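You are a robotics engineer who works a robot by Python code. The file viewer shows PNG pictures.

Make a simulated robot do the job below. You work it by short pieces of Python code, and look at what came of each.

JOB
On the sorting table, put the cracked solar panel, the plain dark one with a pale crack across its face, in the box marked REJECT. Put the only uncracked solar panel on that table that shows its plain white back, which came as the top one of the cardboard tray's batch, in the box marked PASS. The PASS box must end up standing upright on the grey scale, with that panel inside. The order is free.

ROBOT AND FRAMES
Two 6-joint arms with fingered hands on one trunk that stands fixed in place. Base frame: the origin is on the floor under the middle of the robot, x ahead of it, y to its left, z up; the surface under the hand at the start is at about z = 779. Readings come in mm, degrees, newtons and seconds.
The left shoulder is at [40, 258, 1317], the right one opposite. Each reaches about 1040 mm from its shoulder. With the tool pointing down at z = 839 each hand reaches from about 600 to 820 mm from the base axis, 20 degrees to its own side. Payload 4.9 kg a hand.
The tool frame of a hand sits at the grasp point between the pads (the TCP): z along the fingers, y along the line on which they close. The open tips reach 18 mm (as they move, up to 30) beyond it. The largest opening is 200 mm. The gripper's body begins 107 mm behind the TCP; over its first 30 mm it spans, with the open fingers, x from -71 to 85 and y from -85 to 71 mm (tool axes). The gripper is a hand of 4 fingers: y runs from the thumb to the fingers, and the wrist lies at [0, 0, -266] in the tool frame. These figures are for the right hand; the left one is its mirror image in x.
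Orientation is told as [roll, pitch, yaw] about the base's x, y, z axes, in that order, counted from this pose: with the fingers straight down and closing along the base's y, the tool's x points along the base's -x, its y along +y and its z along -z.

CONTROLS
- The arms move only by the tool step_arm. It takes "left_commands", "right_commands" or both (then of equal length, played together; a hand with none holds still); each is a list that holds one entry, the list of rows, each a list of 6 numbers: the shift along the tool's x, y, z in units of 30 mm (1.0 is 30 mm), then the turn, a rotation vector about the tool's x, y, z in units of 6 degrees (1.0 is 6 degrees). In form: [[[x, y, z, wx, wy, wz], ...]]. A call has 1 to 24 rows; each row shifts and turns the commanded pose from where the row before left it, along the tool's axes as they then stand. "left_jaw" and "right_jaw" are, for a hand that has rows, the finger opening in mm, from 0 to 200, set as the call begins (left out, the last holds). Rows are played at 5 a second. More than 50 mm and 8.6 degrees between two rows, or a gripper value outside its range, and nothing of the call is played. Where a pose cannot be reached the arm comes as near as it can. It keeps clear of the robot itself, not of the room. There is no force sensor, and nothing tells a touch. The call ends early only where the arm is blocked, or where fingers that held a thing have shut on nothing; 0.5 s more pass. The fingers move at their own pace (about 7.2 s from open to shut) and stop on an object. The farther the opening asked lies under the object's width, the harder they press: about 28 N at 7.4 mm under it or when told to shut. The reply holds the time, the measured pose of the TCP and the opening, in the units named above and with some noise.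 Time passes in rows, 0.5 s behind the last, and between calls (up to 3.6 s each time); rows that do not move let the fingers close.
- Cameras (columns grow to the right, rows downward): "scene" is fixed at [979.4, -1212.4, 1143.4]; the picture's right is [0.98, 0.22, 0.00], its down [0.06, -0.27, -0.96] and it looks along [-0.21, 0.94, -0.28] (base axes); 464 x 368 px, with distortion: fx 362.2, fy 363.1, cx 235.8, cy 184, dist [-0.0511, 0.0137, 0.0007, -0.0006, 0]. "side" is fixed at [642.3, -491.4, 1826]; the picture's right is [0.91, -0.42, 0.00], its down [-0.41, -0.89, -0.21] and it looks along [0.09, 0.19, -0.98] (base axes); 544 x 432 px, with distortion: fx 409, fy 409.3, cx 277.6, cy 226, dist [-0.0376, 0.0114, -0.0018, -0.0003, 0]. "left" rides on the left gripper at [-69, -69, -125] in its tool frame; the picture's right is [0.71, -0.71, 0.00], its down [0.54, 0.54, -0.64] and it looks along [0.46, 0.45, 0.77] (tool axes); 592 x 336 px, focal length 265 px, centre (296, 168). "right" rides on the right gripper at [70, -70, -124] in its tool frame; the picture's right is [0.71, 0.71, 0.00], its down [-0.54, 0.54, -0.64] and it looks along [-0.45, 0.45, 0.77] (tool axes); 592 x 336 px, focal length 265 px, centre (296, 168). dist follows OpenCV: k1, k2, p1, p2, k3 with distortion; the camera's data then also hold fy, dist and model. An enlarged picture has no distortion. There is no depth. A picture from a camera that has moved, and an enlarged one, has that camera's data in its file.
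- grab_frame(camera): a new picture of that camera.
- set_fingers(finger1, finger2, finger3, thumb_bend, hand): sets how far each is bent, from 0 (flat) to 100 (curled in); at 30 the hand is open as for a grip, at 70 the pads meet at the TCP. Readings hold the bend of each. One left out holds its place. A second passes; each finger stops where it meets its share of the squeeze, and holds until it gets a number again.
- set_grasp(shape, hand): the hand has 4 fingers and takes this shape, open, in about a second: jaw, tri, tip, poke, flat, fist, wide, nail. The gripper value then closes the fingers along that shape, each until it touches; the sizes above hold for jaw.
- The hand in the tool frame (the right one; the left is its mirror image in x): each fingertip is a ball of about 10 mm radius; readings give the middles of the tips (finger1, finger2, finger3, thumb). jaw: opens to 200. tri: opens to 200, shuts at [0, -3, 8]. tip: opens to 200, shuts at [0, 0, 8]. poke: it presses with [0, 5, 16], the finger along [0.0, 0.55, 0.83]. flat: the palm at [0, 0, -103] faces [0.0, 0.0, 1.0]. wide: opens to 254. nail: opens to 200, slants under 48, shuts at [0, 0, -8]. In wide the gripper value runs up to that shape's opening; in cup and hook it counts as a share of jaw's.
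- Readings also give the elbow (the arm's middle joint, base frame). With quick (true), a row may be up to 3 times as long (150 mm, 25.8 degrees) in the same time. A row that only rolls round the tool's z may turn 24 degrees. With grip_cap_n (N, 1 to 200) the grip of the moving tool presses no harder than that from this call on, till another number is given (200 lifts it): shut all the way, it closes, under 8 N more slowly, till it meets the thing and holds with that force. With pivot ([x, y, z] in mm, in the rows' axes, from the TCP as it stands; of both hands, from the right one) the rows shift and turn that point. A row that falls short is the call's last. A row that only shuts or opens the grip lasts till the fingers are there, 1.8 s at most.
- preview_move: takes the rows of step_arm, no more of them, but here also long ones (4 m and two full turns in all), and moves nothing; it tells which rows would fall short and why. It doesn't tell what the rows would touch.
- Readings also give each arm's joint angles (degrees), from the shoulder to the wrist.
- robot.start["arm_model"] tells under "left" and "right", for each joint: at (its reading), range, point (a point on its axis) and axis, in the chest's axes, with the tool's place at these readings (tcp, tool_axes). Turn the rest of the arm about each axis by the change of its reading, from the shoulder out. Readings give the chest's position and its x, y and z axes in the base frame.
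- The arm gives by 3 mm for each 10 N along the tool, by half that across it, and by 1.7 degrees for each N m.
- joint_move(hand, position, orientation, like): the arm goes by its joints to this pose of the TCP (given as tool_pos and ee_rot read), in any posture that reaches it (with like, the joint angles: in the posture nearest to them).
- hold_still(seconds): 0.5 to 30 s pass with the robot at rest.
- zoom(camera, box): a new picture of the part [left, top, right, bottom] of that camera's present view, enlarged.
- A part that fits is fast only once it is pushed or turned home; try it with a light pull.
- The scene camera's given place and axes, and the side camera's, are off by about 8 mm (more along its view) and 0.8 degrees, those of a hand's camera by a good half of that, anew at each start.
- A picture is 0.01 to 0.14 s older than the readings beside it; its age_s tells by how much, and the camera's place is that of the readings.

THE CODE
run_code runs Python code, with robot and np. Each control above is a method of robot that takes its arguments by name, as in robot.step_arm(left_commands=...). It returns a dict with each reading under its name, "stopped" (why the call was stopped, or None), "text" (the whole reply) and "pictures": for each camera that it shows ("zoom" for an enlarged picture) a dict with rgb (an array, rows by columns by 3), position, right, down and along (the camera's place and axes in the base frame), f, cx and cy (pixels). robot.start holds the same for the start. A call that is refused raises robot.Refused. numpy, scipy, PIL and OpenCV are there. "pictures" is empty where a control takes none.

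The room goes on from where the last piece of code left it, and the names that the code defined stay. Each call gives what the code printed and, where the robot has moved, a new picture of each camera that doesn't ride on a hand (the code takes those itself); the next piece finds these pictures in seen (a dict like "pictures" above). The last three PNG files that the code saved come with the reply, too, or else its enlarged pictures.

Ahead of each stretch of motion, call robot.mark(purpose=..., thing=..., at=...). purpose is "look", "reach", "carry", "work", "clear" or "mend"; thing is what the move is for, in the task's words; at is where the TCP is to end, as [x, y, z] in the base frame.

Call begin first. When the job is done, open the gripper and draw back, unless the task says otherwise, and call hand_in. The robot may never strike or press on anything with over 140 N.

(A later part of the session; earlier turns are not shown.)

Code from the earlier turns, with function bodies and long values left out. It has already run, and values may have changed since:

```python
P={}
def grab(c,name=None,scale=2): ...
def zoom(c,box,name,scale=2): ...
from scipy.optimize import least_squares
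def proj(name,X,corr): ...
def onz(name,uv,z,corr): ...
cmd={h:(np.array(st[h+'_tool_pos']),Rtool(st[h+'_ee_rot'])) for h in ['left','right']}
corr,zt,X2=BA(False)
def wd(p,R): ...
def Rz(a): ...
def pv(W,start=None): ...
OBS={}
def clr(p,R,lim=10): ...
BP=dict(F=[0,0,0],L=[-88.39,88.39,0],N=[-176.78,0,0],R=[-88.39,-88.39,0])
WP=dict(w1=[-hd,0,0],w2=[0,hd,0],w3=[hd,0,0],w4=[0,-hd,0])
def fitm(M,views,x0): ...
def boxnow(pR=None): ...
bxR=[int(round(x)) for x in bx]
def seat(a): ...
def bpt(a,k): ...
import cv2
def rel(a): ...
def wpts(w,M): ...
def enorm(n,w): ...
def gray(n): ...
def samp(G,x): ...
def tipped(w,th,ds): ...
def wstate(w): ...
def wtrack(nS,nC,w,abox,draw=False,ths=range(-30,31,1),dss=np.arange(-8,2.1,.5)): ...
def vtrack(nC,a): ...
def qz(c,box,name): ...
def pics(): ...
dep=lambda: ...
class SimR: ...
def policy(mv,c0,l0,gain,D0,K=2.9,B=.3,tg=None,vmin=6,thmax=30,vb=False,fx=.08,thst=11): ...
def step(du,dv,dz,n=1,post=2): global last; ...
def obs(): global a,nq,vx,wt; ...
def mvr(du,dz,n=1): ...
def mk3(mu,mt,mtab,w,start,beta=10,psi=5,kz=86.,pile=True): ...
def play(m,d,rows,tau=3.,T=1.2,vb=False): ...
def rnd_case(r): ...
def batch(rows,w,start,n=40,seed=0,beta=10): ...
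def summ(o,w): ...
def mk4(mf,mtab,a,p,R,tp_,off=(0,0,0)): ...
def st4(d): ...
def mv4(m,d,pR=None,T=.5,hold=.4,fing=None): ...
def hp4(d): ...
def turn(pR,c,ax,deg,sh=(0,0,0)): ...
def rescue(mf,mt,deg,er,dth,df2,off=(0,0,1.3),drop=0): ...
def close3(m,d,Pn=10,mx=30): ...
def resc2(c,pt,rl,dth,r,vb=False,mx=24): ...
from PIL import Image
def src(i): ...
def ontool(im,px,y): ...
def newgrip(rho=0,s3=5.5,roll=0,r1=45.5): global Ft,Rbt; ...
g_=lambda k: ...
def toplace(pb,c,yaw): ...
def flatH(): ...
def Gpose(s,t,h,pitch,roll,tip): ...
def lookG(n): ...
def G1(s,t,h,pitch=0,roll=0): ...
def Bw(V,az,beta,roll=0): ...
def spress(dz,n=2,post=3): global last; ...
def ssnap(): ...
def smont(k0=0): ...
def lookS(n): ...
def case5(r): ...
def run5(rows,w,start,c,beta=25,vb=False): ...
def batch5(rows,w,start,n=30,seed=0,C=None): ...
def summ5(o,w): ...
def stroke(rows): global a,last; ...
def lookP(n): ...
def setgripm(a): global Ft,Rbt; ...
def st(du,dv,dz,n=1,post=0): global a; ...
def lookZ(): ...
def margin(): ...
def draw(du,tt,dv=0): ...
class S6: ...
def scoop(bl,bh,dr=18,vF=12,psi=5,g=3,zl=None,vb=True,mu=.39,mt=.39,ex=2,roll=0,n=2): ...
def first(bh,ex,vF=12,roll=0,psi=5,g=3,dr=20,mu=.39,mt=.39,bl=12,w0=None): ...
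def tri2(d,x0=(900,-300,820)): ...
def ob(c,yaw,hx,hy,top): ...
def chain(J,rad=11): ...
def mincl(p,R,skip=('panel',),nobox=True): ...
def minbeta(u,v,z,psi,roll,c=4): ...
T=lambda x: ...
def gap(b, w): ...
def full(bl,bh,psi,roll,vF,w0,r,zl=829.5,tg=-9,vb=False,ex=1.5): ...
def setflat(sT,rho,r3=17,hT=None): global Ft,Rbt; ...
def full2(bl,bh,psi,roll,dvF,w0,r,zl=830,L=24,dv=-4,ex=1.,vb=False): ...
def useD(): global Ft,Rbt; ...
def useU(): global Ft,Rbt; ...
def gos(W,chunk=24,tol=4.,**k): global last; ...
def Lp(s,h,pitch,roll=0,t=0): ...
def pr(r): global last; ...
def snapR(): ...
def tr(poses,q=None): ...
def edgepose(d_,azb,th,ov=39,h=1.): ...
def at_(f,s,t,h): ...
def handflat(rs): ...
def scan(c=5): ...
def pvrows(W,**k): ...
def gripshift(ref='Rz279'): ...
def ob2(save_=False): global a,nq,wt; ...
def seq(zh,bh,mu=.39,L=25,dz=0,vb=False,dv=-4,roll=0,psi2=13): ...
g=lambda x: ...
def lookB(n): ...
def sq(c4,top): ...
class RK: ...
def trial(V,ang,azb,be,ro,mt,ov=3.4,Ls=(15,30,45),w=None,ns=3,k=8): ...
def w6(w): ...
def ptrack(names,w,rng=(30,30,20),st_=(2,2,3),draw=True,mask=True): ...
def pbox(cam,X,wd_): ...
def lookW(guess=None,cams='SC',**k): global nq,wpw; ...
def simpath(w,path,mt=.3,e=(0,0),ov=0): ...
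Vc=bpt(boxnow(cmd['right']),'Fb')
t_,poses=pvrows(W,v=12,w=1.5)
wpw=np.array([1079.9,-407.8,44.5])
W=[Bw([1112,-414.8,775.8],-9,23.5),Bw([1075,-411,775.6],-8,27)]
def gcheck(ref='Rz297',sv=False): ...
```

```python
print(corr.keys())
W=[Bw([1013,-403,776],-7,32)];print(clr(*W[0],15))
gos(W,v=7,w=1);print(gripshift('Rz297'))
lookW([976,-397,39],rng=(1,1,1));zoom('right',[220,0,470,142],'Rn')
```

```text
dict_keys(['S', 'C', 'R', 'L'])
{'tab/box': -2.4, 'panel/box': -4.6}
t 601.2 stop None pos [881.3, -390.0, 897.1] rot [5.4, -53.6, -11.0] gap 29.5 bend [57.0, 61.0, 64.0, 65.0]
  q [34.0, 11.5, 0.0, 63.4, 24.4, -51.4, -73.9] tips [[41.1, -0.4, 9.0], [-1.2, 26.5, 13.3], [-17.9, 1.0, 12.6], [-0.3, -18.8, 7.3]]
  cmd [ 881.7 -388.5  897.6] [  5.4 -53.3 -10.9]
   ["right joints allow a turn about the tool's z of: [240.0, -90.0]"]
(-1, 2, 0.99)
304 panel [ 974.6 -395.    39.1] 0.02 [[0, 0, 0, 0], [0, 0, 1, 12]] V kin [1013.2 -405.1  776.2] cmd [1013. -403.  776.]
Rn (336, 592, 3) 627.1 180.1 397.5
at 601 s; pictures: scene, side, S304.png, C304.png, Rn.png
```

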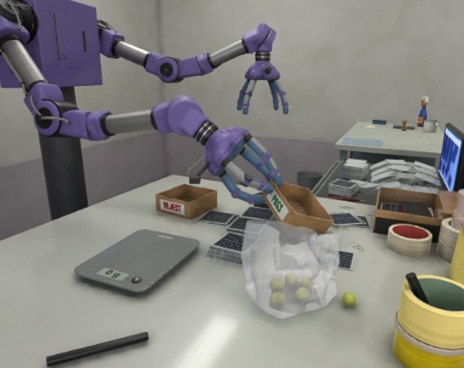

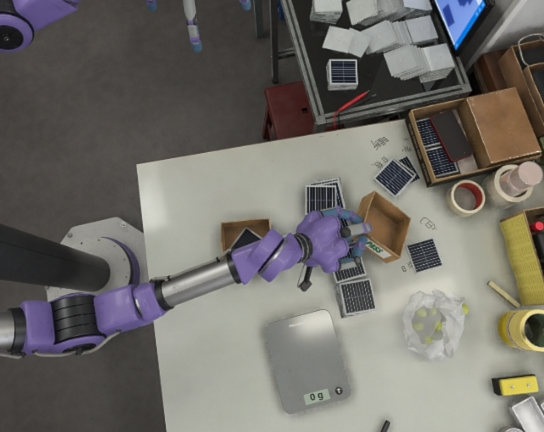

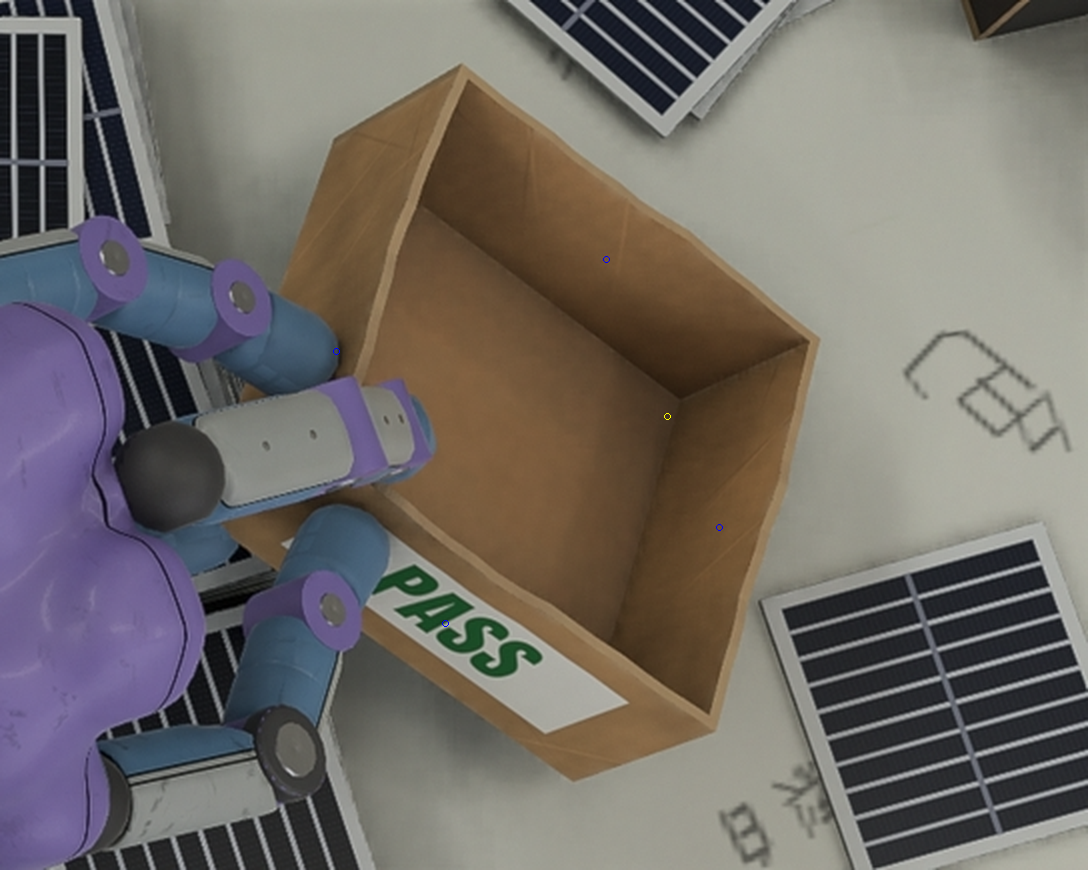

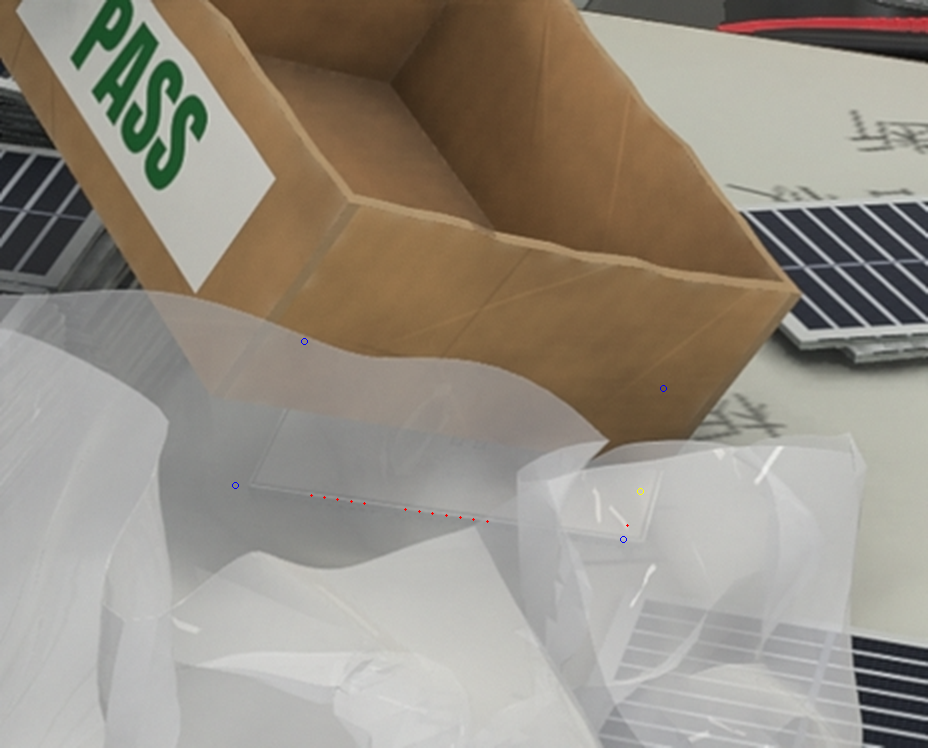

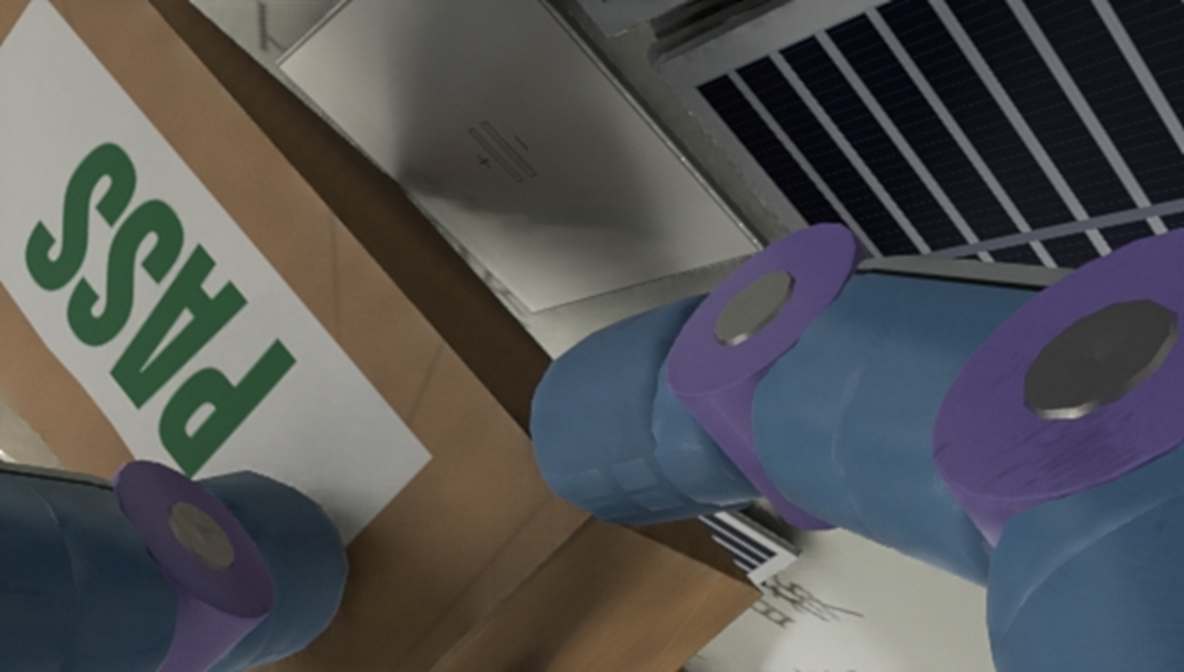

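```python
def fitW(views,w0):
    f=lambda w:np.concatenate([(proj(im,wpts(w6(w),np.array([WP[k]]))[0],corr)-u) for im,d in views.items() for k,u in d.items()]);r=least_squares(f,w0);return r.x,round(float(np.abs(r.fun).max()),1)
print(fitW({'C304':dict(w1=(251,483),w4=(640,538))},wpw),fitW({'Rn':dict(w4=(280,67),w3=(531,311),w2=(757,249))},wpw))
print('vertex by hand cam',onz('Rn',np.array([394.,178]),780.3,corr),'s2 corner',onz('Rn',np.array([662.,67]),808.5,corr))
a,e=fitm(BP,{'S304':dict(F=(819,339),L=(463,64),R=(716,730),Lb=(333,141),Rb=(575,780)),'C304':dict(F=(802,295),R=(354,205))},boxnow());print(a,e,bpt(a,'Fb'));seat(a);rel(a)
for V,azb,be in (([958,-441],-15,33),([967,-360],-15,35),([975,-290],-12,35),([982,-230],-10,35),([982,-190],-8,35)):
    x=Bw([*V,776.5],azb,be);print(V,round(wd(*x)),clr(*x,15))
```

```text
(array([ 977.9, -392.9,   38.9]), 1.2) (array([ 980.7, -393.7,   39. ]), 1.4)
vertex by hand cam [1019.5 -403.8  780.3] s2 corner [ 889.4 -398.7  808.5]
[-83.4 -77.8 823.3   5.1  29.9   1.3] 2.1 [1017.4 -403.   780. ]
[array([  4.3,  -0.8, -58.5]), array([ 12.6,  25.2, -16.2]), array([14.4, -0.7, -0.2]), array([  7.7, -20.2, -17.7])] side gaps [np.float64(-1.0844034422778144), np.float64(-1.1211851032892692)]
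N,Nb in tool [array([-16.5,   2.1,  -1.7]), array([33.2,  0.7,  3.8])] yaw,-rho,roll [-1.4 -6.4 -1.4]
[958, -441] 648 {'s2/box': 14.2, 's3/box': 8.7, 's4/box': 11.3, 'tab/box': -1.9, 'panel/box': -0.1}
[967, -360] 652 {'s1/box': 0.6, 's2/box': 10.0, 's3/box': 6.5, 'tab/box': -1.9, 'panel/box': -4.1, 's1t/box': 12.5, 's2b/box': 10.8}
[975, -290] 656 {'s1/box': -5.0, 's2/box': 10.1, 'tab/box': -1.9, 's1t/box': 4.6, 's2b/box': 9.7}
[982, -230] 665 {'s1/box': -6.9, 'tab/box': -1.9, 's1t/box': 2.4}
[982, -190] 667 {'s1/box': -8.7, 'tab/box': -1.9, 's1t/box': 0.1}
at 601 s; pictures: none, as the robot has not moved
```

```python
wpw=np.array([978.5,-393,39.])
for s_,c_ in (((276,211),(817,158)),((276,228),(785,141)),((318,412),(706,213)),((264,450),(614,203)),((262,260),(750,139))): print(tri2({'Sw291':np.array(s_),'Cw292':np.array(c_)}))
print([onz('Cw292',np.array(x,float),778.4,corr)[:2].round(1).tolist() for x in ((818,250),(745,318),(755,352))])
zoom('scene',[265,185,305,217],'Cs1')
```

```text
(array([ 929. , -228.4,  810.6]), 4.4)
(array([ 920.4, -237.9,  819.7]), 0.9)
(array([ 901.6, -314.5,  819.4]), 1.0)
(array([ 873.4, -320. ,  822.4]), 0.1)
(array([ 908.9, -248.3,  822.8]), 0.7)
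[[932.4, -229.8], [914.1, -297.7], [920.0, -325.5]]
Cs1 (374, 464, 3) 4181.4 -336.8 -9.4
at 601 s; pictures: Cs1.png
```

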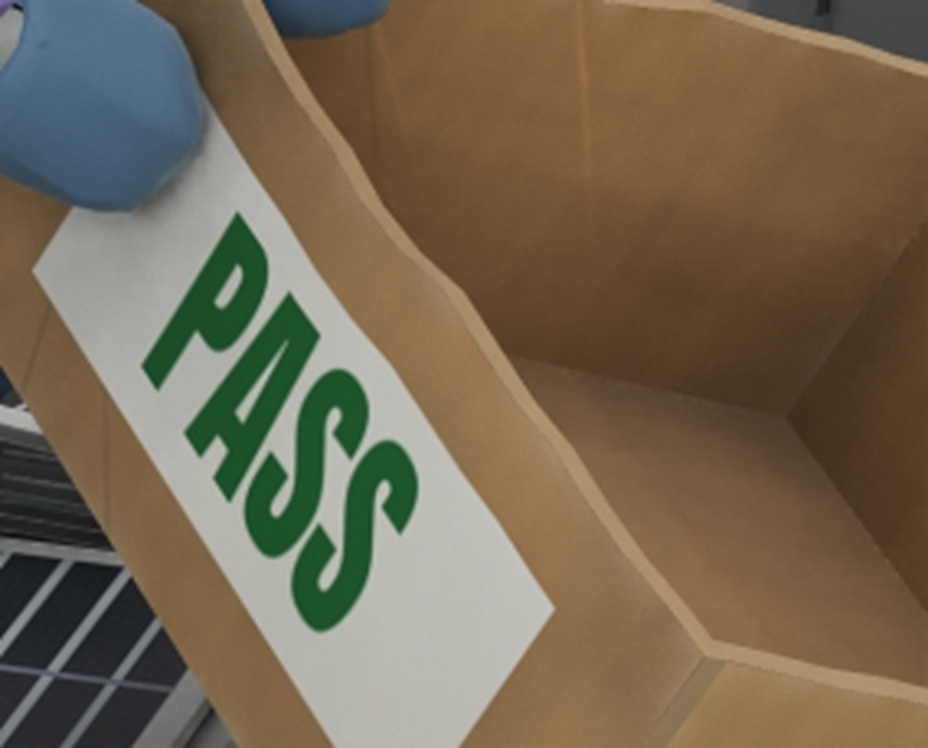

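```python
OBS['s1']=ob((877.5,-261),-13.5,40.5,41,817.6);OBS['s1m']=ob((872.4,-266.8),-13.8,40,40,820);OBS['s1b']=ob((884.5,-258),-14,40.5,41,800)
W=[Bw([996,-402.5,776.3],-7,32)];gos(W,v=6,w=1)
W=[Bw([1000,-403,790],-7,32),Bw([980,-432,792],-9,32),Bw([958,-443,787],-11,32)];t_,poses=pvrows(W,v=12,w=1.5);print(t_,[(i,c) for i,x in enumerate(poses) for c in [clr(*x,9)] if c])
robot.mark(purpose='reach',thing="white panel's right edge (with the PASS box corner)",at=[float(x) for x in W[-1][0]])
gos(W,v=12,w=1.5);print(gripshift('Rz297'))
lookW([961.5,-393,38],rng=(6,6,6));zoom('right',[220,0,470,142],'Rn')
```

```text
t 602.5 stop None pos [865.7, -388.8, 899.3] rot [5.5, -53.5, -10.9] gap 29.3 bend [57.0, 61.0, 64.0, 65.0]
  q [31.0, 12.1, 0.0, 68.2, 25.1, -53.6, -72.3] tips [[41.1, -0.4, 9.0], [0.5, 26.8, 13.7], [-17.9, 1.0, 12.6], [0.1, -17.8, 7.4]]
  cmd [ 864.7 -388.   897.9] [  5.4 -53.3 -10.9]
   ["right joints allow a turn about the tool's z of: [240.0, -100.0]"]
every row is in reach [(0, {'tab/box': 2.1, 'panel/box': -0.1}), (1, {'panel/box': 7.3}), (7, {'tab/box': 8.6})]
t 604.5 stop None pos [827.7, -420.3, 909.4] rot [5.1, -53.5, -14.3] gap 29.3 bend [57.0, 61.0, 64.0, 65.0]
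  q [25.4, 15.7, 0.0, 77.4, 25.4, -58.2, -65.0] tips [[41.1, -0.4, 9.0], [0.5, 26.8, 13.7], [-17.9, 1.0, 12.6], [0.1, -17.8, 7.4]]
  cmd [ 828.1 -419.4  908.6] [  5.4 -53.3 -14.9]
   ["right joints allow a turn about the tool's z of: [230.0, -100.0]"]
(0, 1, 0.98)
305 panel [ 967.3 -393.5   41.1] 0.57 [[0, 13, 0, 0], [0, 9, 6, 16]] V kin [ 958.1 -443.8  788.2] cmd [ 958. -443.  787.]
Rn (336, 592, 3) 627.1 180.1 397.5
at 604 s; pictures: scene, side, S305.png, C305.png, Rn.png
```

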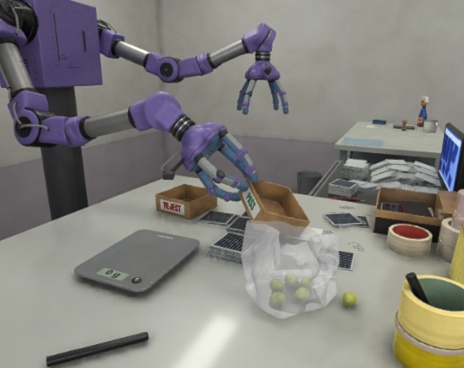

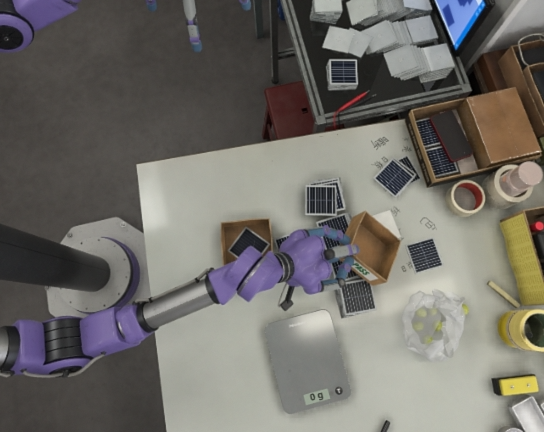

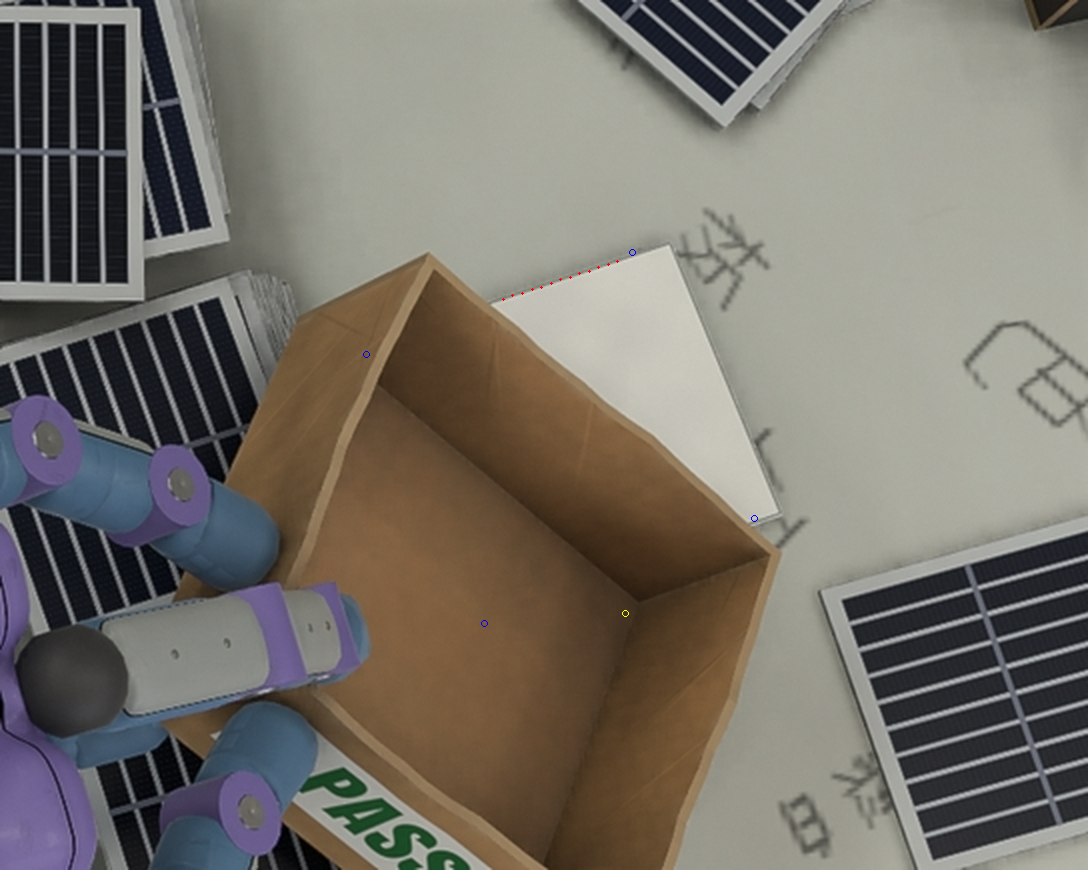

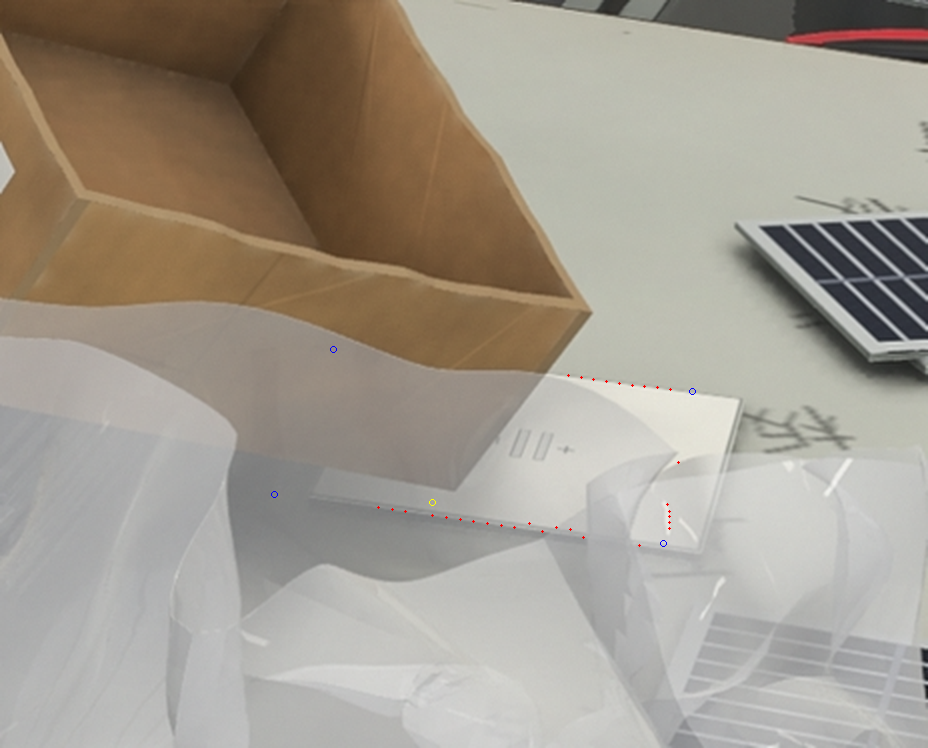

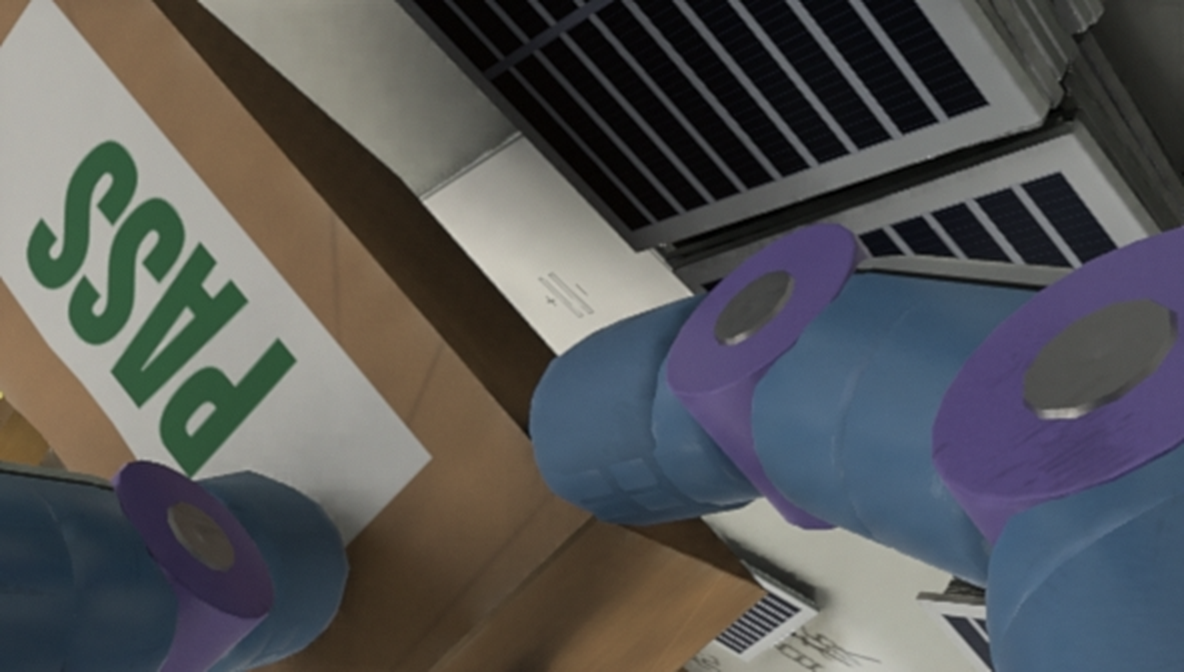

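```python
wpw,e=fitW({'S305':dict(w3=(670,245),w4=(780,513)),'C305':dict(w3=(740,399),w4=(697,548),w1=(310,493))},[977,-393,39]);print(wpw,e)
OBS['panel']=ob(wpw[:2],wpw[2]+45,39.65,39.65,780.6)
def lookX(n):
    V=bpt(boxnow(),'Fb');zoom('side',pbox('side',V+[-45,0,55],105),'Sp%d'%n);zoom('scene',pbox('scene',V+[-45,0,55],100),'Cp%d'%n);a=boxnow()
    for m in ('Sp%d'%n,'Cp%d'%n): print(m,{k:proj(m,bpt(a,k),corr).round().tolist() for k in BP})
lookX(305);gcheck(sv=True)
```

```text
[ 975.6 -393.4   38.7] 3.4
Sp305 (435, 544, 3) 2097.9 -227.9 87.9
Cp305 (374, 464, 3) 1672.6 40.7 48.0
Sp305 {'F': [803.0, 339.0], 'L': [437.0, 22.0], 'N': [268.0, 429.0], 'R': [665.0, 755.0], 'Fb': [655.0, 395.0], 'Lb': [299.0, 92.0], 'Nb': [127.0, 487.0], 'Rb': [512.0, 798.0]}
Cp305 {'F': [758.0, 457.0], 'L': [566.0, 138.0], 'N': [190.0, 20.0], 'R': [352.0, 351.0], 'Fb': [643.0, 598.0], 'Lb': [467.0, 273.0], 'Nb': [94.0, 168.0], 'Rb': [239.0, 506.0]}
{'label': (-0.2, 1.2), 'Nb': (22.2, 23.9), 'N': (-17.0, -7.5), 'f1': (-15.2, 15.6), 'f3': (0.0, 0.1), 'f2': (2.1, 7.5), 'th': (16.1, 7.0)}
at 604 s; pictures: Sp305.png, Cp305.png, cmp.png
```

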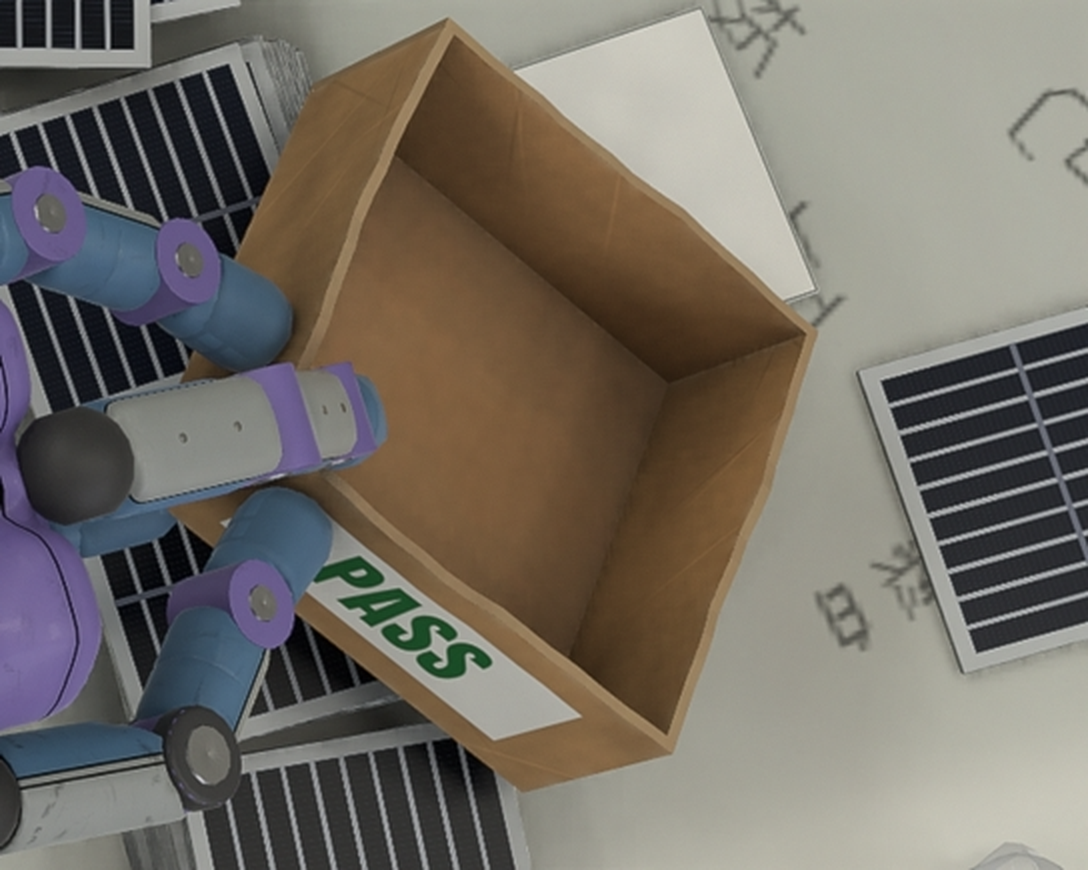

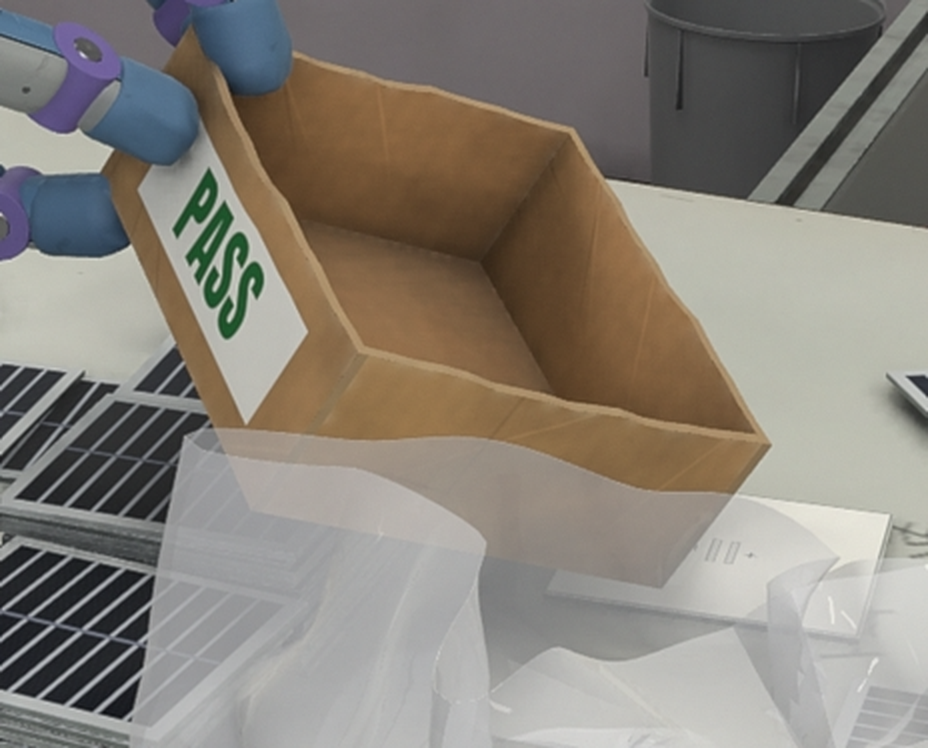

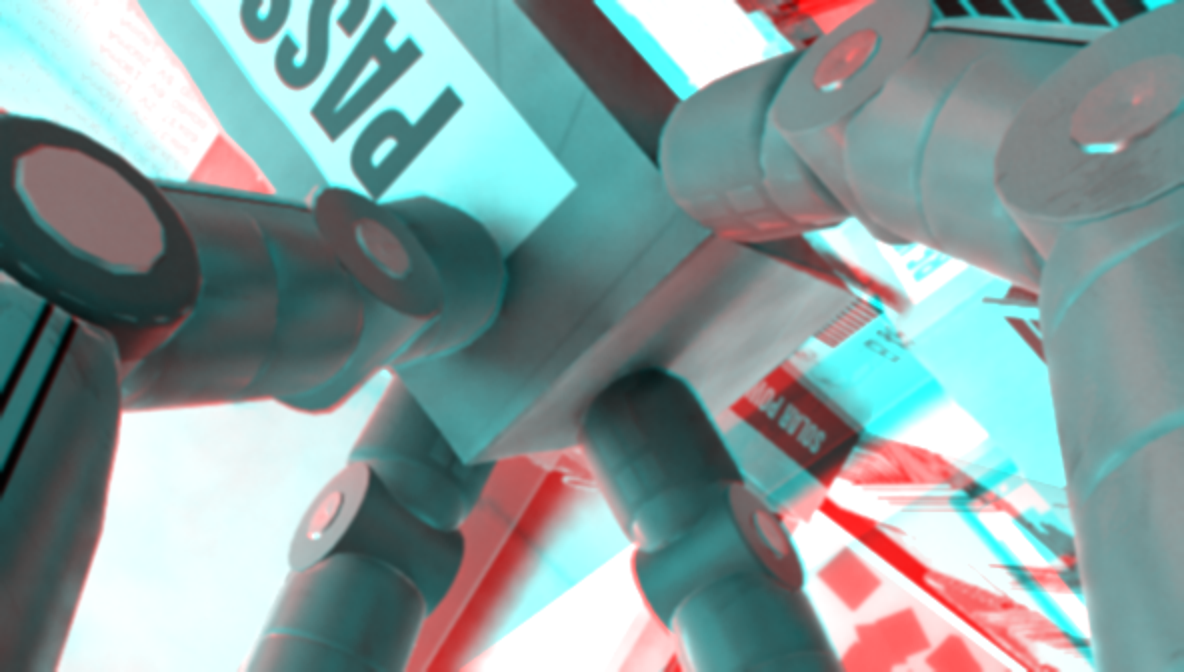

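```python
a,e=fitm(BP,{'Sp305':dict(F=(818,331),L=(449,16),R=(673,751),Lb=(310,91),Rb=(524,793)),'Cp305':dict(F=(771,445),L=(573,128),R=(358,353),Fb=(661,587),Rb=(251,507),Nb=(102,171))},boxnow());print(a,e,bpt(a,'Fb'));seat(a);rel(a);setgripm(a)
print(tri2({'Sp305':np.array((817,291)),'Cp305':np.array((858,634))}),tri2({'Sp305':np.array((700,8)),'Cp305':np.array((891,515))}))
for x0 in (976,978,980):
    path=[[x0,-443,777.8,-10,37,5],[x0-1.2,-395,777.8,-10,37,5],[x0-2.5,-347,777.8,-10,38,5]]
    print(x0,[simpath(wpw,path,mt) for mt in (.3,.39)])
for b in path+[[978,-290,777.8,-11,40,5],[984,-240,777.8,-11,42,3],[988,-190,777.8,-11,42,0]]: print(b,clr(*Bw(b[:3],*b[3:]),12))
```

```text
[-128.9 -129.7  834.1    1.2   30.5    0.7] 5.5 [ 962.1 -443.5  791. ]
[array([  3.9,   0.1, -59. ]), array([ 12. ,  26.2, -18.3]), array([13.6, -0.1, -0.7]), array([  7.1, -18.5, -18.7])] side gaps [np.float64(0.07597085266484171), np.float64(-1.89686875439455)]
N,Nb in tool [array([-17.2,   1.5,  -0.9]), array([32.5, -0.1,  4.2])] yaw,-rho,roll [-1.7 -5.9 -1.7]
(array([1010.7, -437.3,  780.9]), 1.0) (array([1019.3, -358.9,  780.2]), 0.4)
976 [[[980.0, -354.0, 39.0], [988.0, -308.0, 34.0]], [[981.0, -355.0, 38.0], [991.0, -310.0, 32.0]]]
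978 [[[979.0, -354.0, 40.0], [985.0, -307.0, 37.0]], [[981.0, -356.0, 40.0], [990.0, -310.0, 35.0]]]
980 [[[978.0, -354.0, 42.0], [983.0, -306.0, 41.0]], [[980.0, -356.0, 41.0], [987.0, -309.0, 38.0]]]
[980, -443, 777.8, -10, 37, 5] {'tab/box': -0.6, 'panel/box': 2.7}
[978.8, -395, 777.8, -10, 37, 5] {'tab/box': -0.6, 'panel/box': -2.8}
[977.5, -347, 777.8, -10, 38, 5] {'tab/box': -0.6, 'panel/box': 1.1}
[978, -290, 777.8, -11, 40, 5] {'s1/box': 8.9, 'tab/box': -0.6, 's1m/box': 9.3}
[984, -240, 777.8, -11, 42, 3] {'s1/box': 7.9, 'tab/box': -0.6, 's1m/box': 8.7}
[988, -190, 777.8, -11, 42, 0] {'s1/box': 5.9, 'tab/box': -0.6, 's1t/box': 11.5, 's1m/box': 6.9}
at 604 s; pictures: none, as the robot has not moved
```

```python
wpw=np.array([975.7,-393.8,38.7])
dV=bpt(boxnow(),'Fb')-bpt(boxnow(cmd['right']),'Fb');print(dV)
def Bv(x,y,z,azb,be,ro=0): return Bw(np.array([x,y,z])-dV,azb,be,ro)
dV=np.array([0.2,-1,.8])
W=[Bv(980,-448,786,-10,36,4),Bv(980.5,-444,778.2,-10,37,5)]
gos(W,v=8,w=1.5);zk=bpt(boxnow(),'Fb');print(zk);dV=zk-bpt(boxnow(cmd['right']),'Fb');dV[1]=-1.5
robot.mark(purpose='work',thing='white panel, push it along the lane past the stacks',at=[float(x) for x in Bv(988,-192,778,-11,42)[0]])
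gos([Bv(980,-438,777.8,-10,37,5),Bv(976.5,-393,777.8,-10,37,5)],v=6,w=1);print(gripshift('Rz297'))
lookW([974,-350,40],rng=(10,12,6))
```

```text
[ 0.1 -0.8  1.2]
t 606.2 stop None pos [860.5, -425.9, 910.1] rot [9.5, -46.9, -19.6] gap 29.3 bend [57.0, 61.0, 64.0, 65.0]
  q [34.7, 14.9, 0.0, 66.5, 29.0, -63.5, -63.1] tips [[41.1, -0.4, 9.0], [0.5, 26.8, 13.7], [-17.9, 1.0, 12.6], [-0.2, -17.8, 6.4]]
  cmd [ 859.2 -425.6  910.3] [  9.5 -46.6 -19.7]
   ["right joints allow a turn about the tool's z of: [230.0, -110.0]"]
[ 982.2 -443.3  777.8]
t 608.7 stop None pos [853.8, -374.4, 910.1] rot [9.6, -46.9, -19.7] gap 29.3 bend [57.0, 61.0, 64.0, 65.0]
  q [32.7, 10.0, 0.0, 70.9, 23.5, -65.9, -59.2] tips [[41.1, -0.4, 9.0], [0.5, 26.8, 13.7], [-17.9, 1.0, 12.6], [-0.2, -17.8, 6.4]]
  cmd [ 853.5 -374.1  910.2] [  9.5 -46.6 -19.7]
   ["right joints allow a turn about the tool's z of: [230.0, -110.0]"]
(-1, 2, 0.99)
306 panel [ 973.4 -348.2   37.6] 0.11 [[0, 6, 15, 0], [0, 2, 26, 8]] V kin [ 975.6 -391.7  777.9] cmd [ 974.6 -391.5  777.4]
at 609 s; pictures: scene, side, S306.png, C306.png
```

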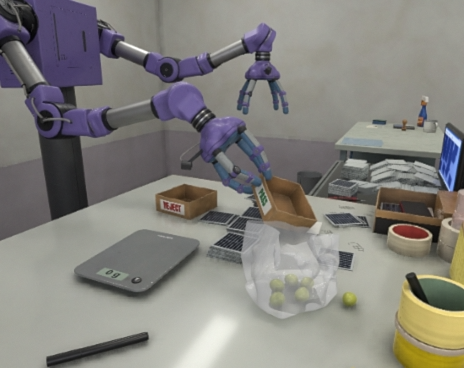

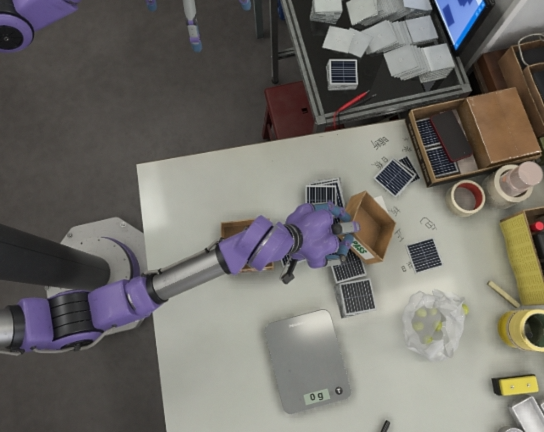

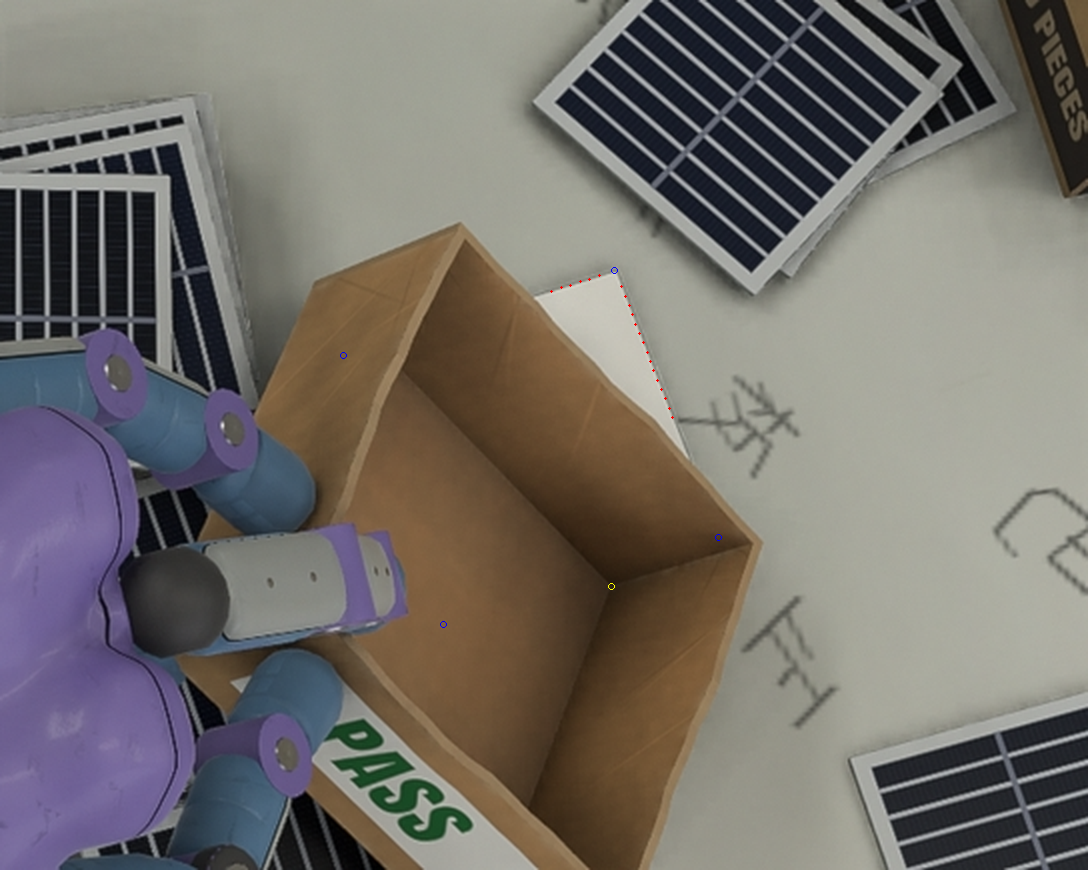

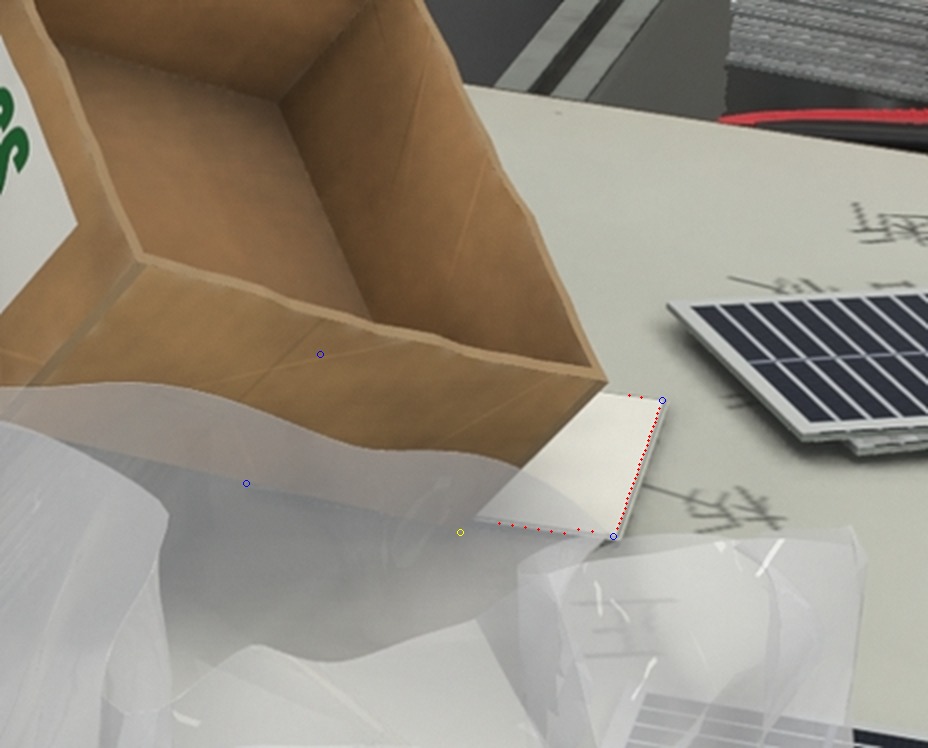

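```python
dV=np.array([.9,-.3,.5])
W=[Bv(976.2,-342,777.8,-10,38.5,5),Bv(980.7,-287,777.8,-11,41,4)];print([clr(*x,10) for x in W])
gos(W,v=8,w=1);print(gripshift('Rz297'))
lookW([977,-243,39],rng=(10,12,6))
```

```text
[{'tab/box': -1.1, 'panel/box': -3.3}, {'tab/box': -1.1, 'panel/box': 9.2}]
t 612.2 stop None pos [869.1, -269.2, 919.1] rot [7.4, -43.2, -18.6] gap 29.2 bend [57.0, 61.0, 64.0, 65.0]
  q [37.7, -1.5, 0.0, 66.9, 12.1, -72.1, -52.9] tips [[41.1, -0.4, 9.0], [0.5, 26.8, 13.7], [-17.9, 1.0, 12.6], [-0.2, -17.8, 6.4]]
  cmd [ 868.6 -268.4  918.4] [  7.5 -42.8 -18.7]
   ["right joints allow a turn about the tool's z of: [220.0, -120.0]"]
(-1, 2, 0.98)
307 panel [ 976.5 -245.7   40.6] 0.12 [[0, 0, 5, 0], [3, 0, 26, 14]] V kin [ 981.2 -288.   778.8] cmd [ 979.8 -286.7  777.3]
at 612 s; pictures: scene, side, S307.png, C307.png
```

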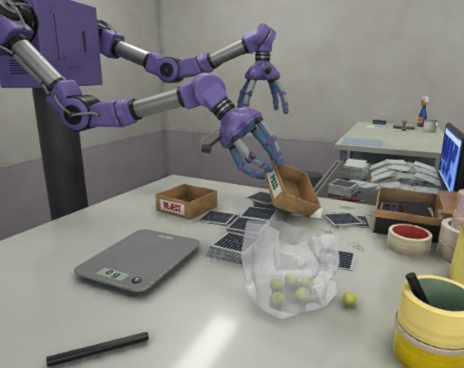

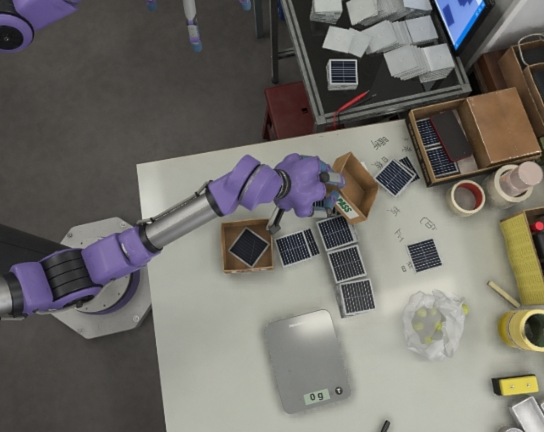

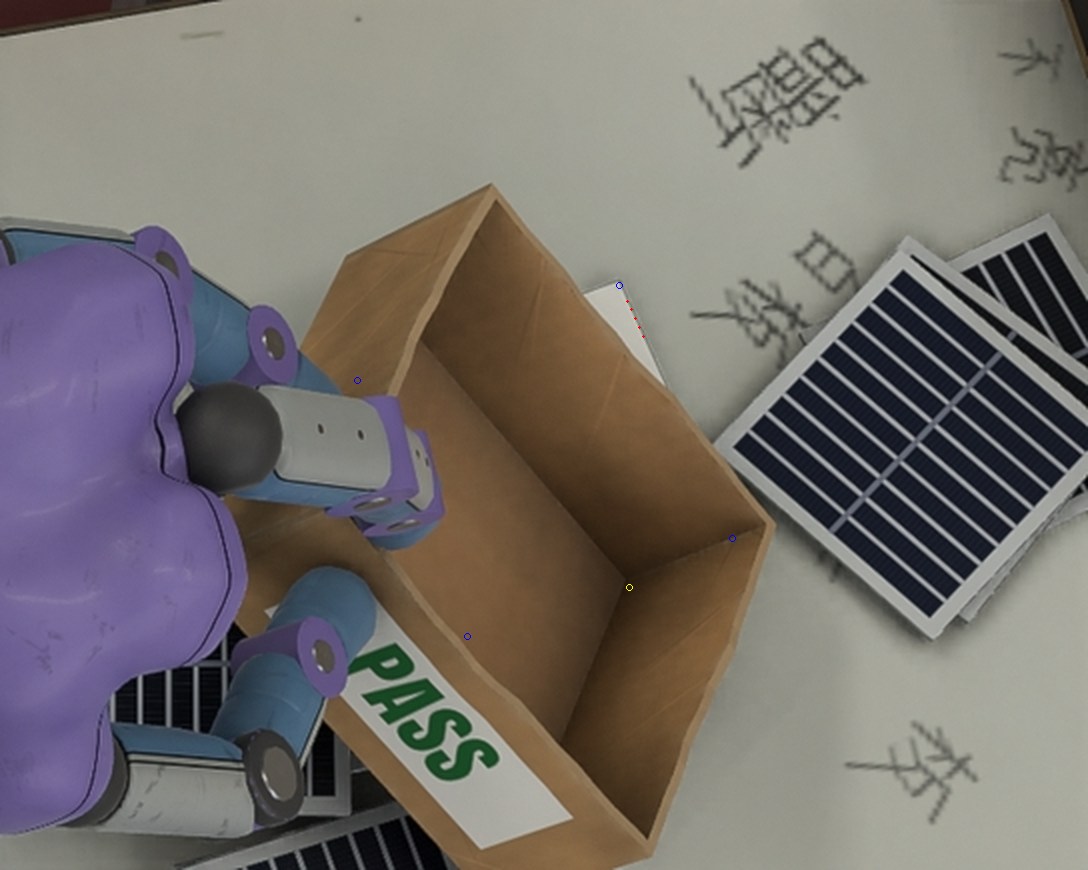

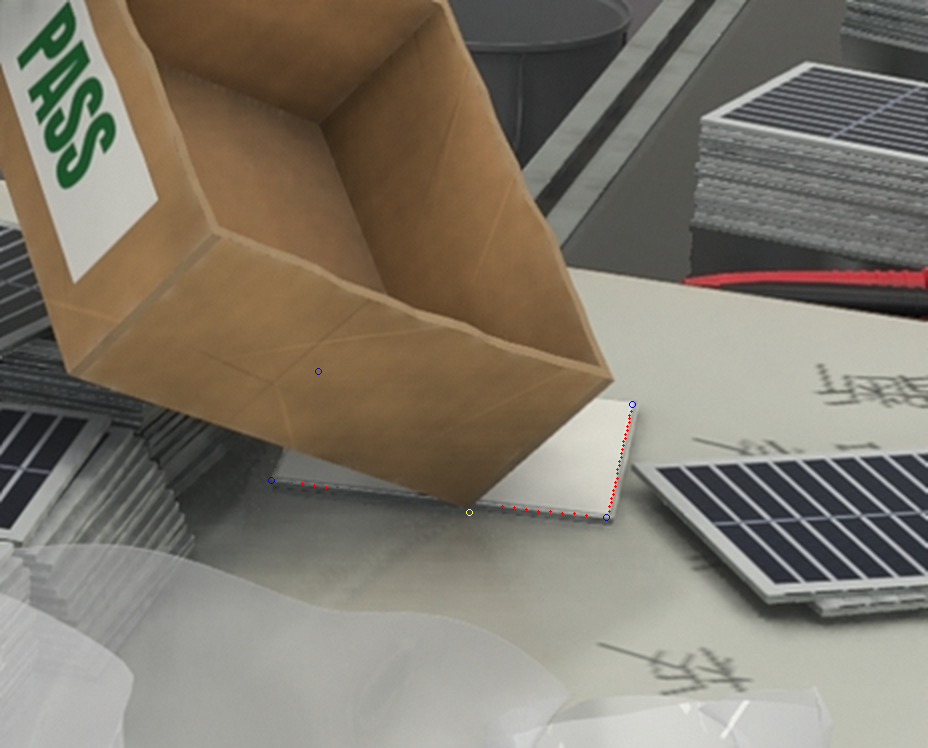

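```python
dV=np.array([1.3,-1.1,1.3])
W=[Bv(979,-291,777.3,-11,41,4)];gos(W,n=1)
W=[Bv(982.5,-234,777.3,-11,42,4),Bv(982.5,-190,777.3,-11,43,2)];print([clr(*x,10) for x in W],pv(W))
gos(W,v=8,w=1);print(gripshift('Rz297'))
lookW([978,-147,44],rng=(10,12,9))
```

```text
t 613.1 stop None pos [867.1, -271.4, 916.9] rot [7.2, -43.0, -18.4] gap 29.3 bend [57.0, 61.0, 64.0, 65.0]
  q [37.5, -1.1, 0.0, 67.3, 12.7, -72.6, -53.0] tips [[41.1, -0.4, 9.0], [-1.2, 26.9, 14.0], [-17.9, 1.0, 12.6], [-0.2, -17.8, 6.4]]
  cmd [ 866.5 -271.6  917.1] [  7.5 -42.8 -18.7]
   ["right joints allow a turn about the tool's z of: [220.0, -120.0]"]
[{'s1/box': 2.3, 'tab/box': -2.4, 'panel/box': -4.6, 's1t/box': 9.1, 's1m/box': 3.2}, {'s1/box': 0.2, 'tab/box': -2.4, 'panel/box': 6.5, 's1t/box': 4.7, 's1m/box': 0.1, 's1b/box': 7.8}] every row is in reach
t 616.6 stop None pos [875.5, -171.3, 921.5] rot [5.3, -41.5, -16.2] gap 29.3 bend [57.0, 61.0, 64.0, 65.0]
  q [41.5, -10.8, 0.0, 60.7, 1.9, -73.0, -48.8] tips [[41.1, -0.4, 9.0], [-1.2, 26.9, 14.0], [-17.9, 1.0, 12.6], [-0.2, -17.8, 6.4]]
  cmd [ 875.2 -170.5  921. ] [  5.3 -41.  -15.8]
   ["right joints allow a turn about the tool's z of: [220.0, -120.0]"]
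(-1, 2, 0.98)
308 panel [ 978.7 -147.    43.8] 0.13 [[0, 0, 1, 0], [5, 0, 26, 15]] V kin [ 982.7 -190.6  777.5] cmd [ 981.2 -188.9  776. ]
at 617 s; pictures: scene, side, S308.png, C308.png
```

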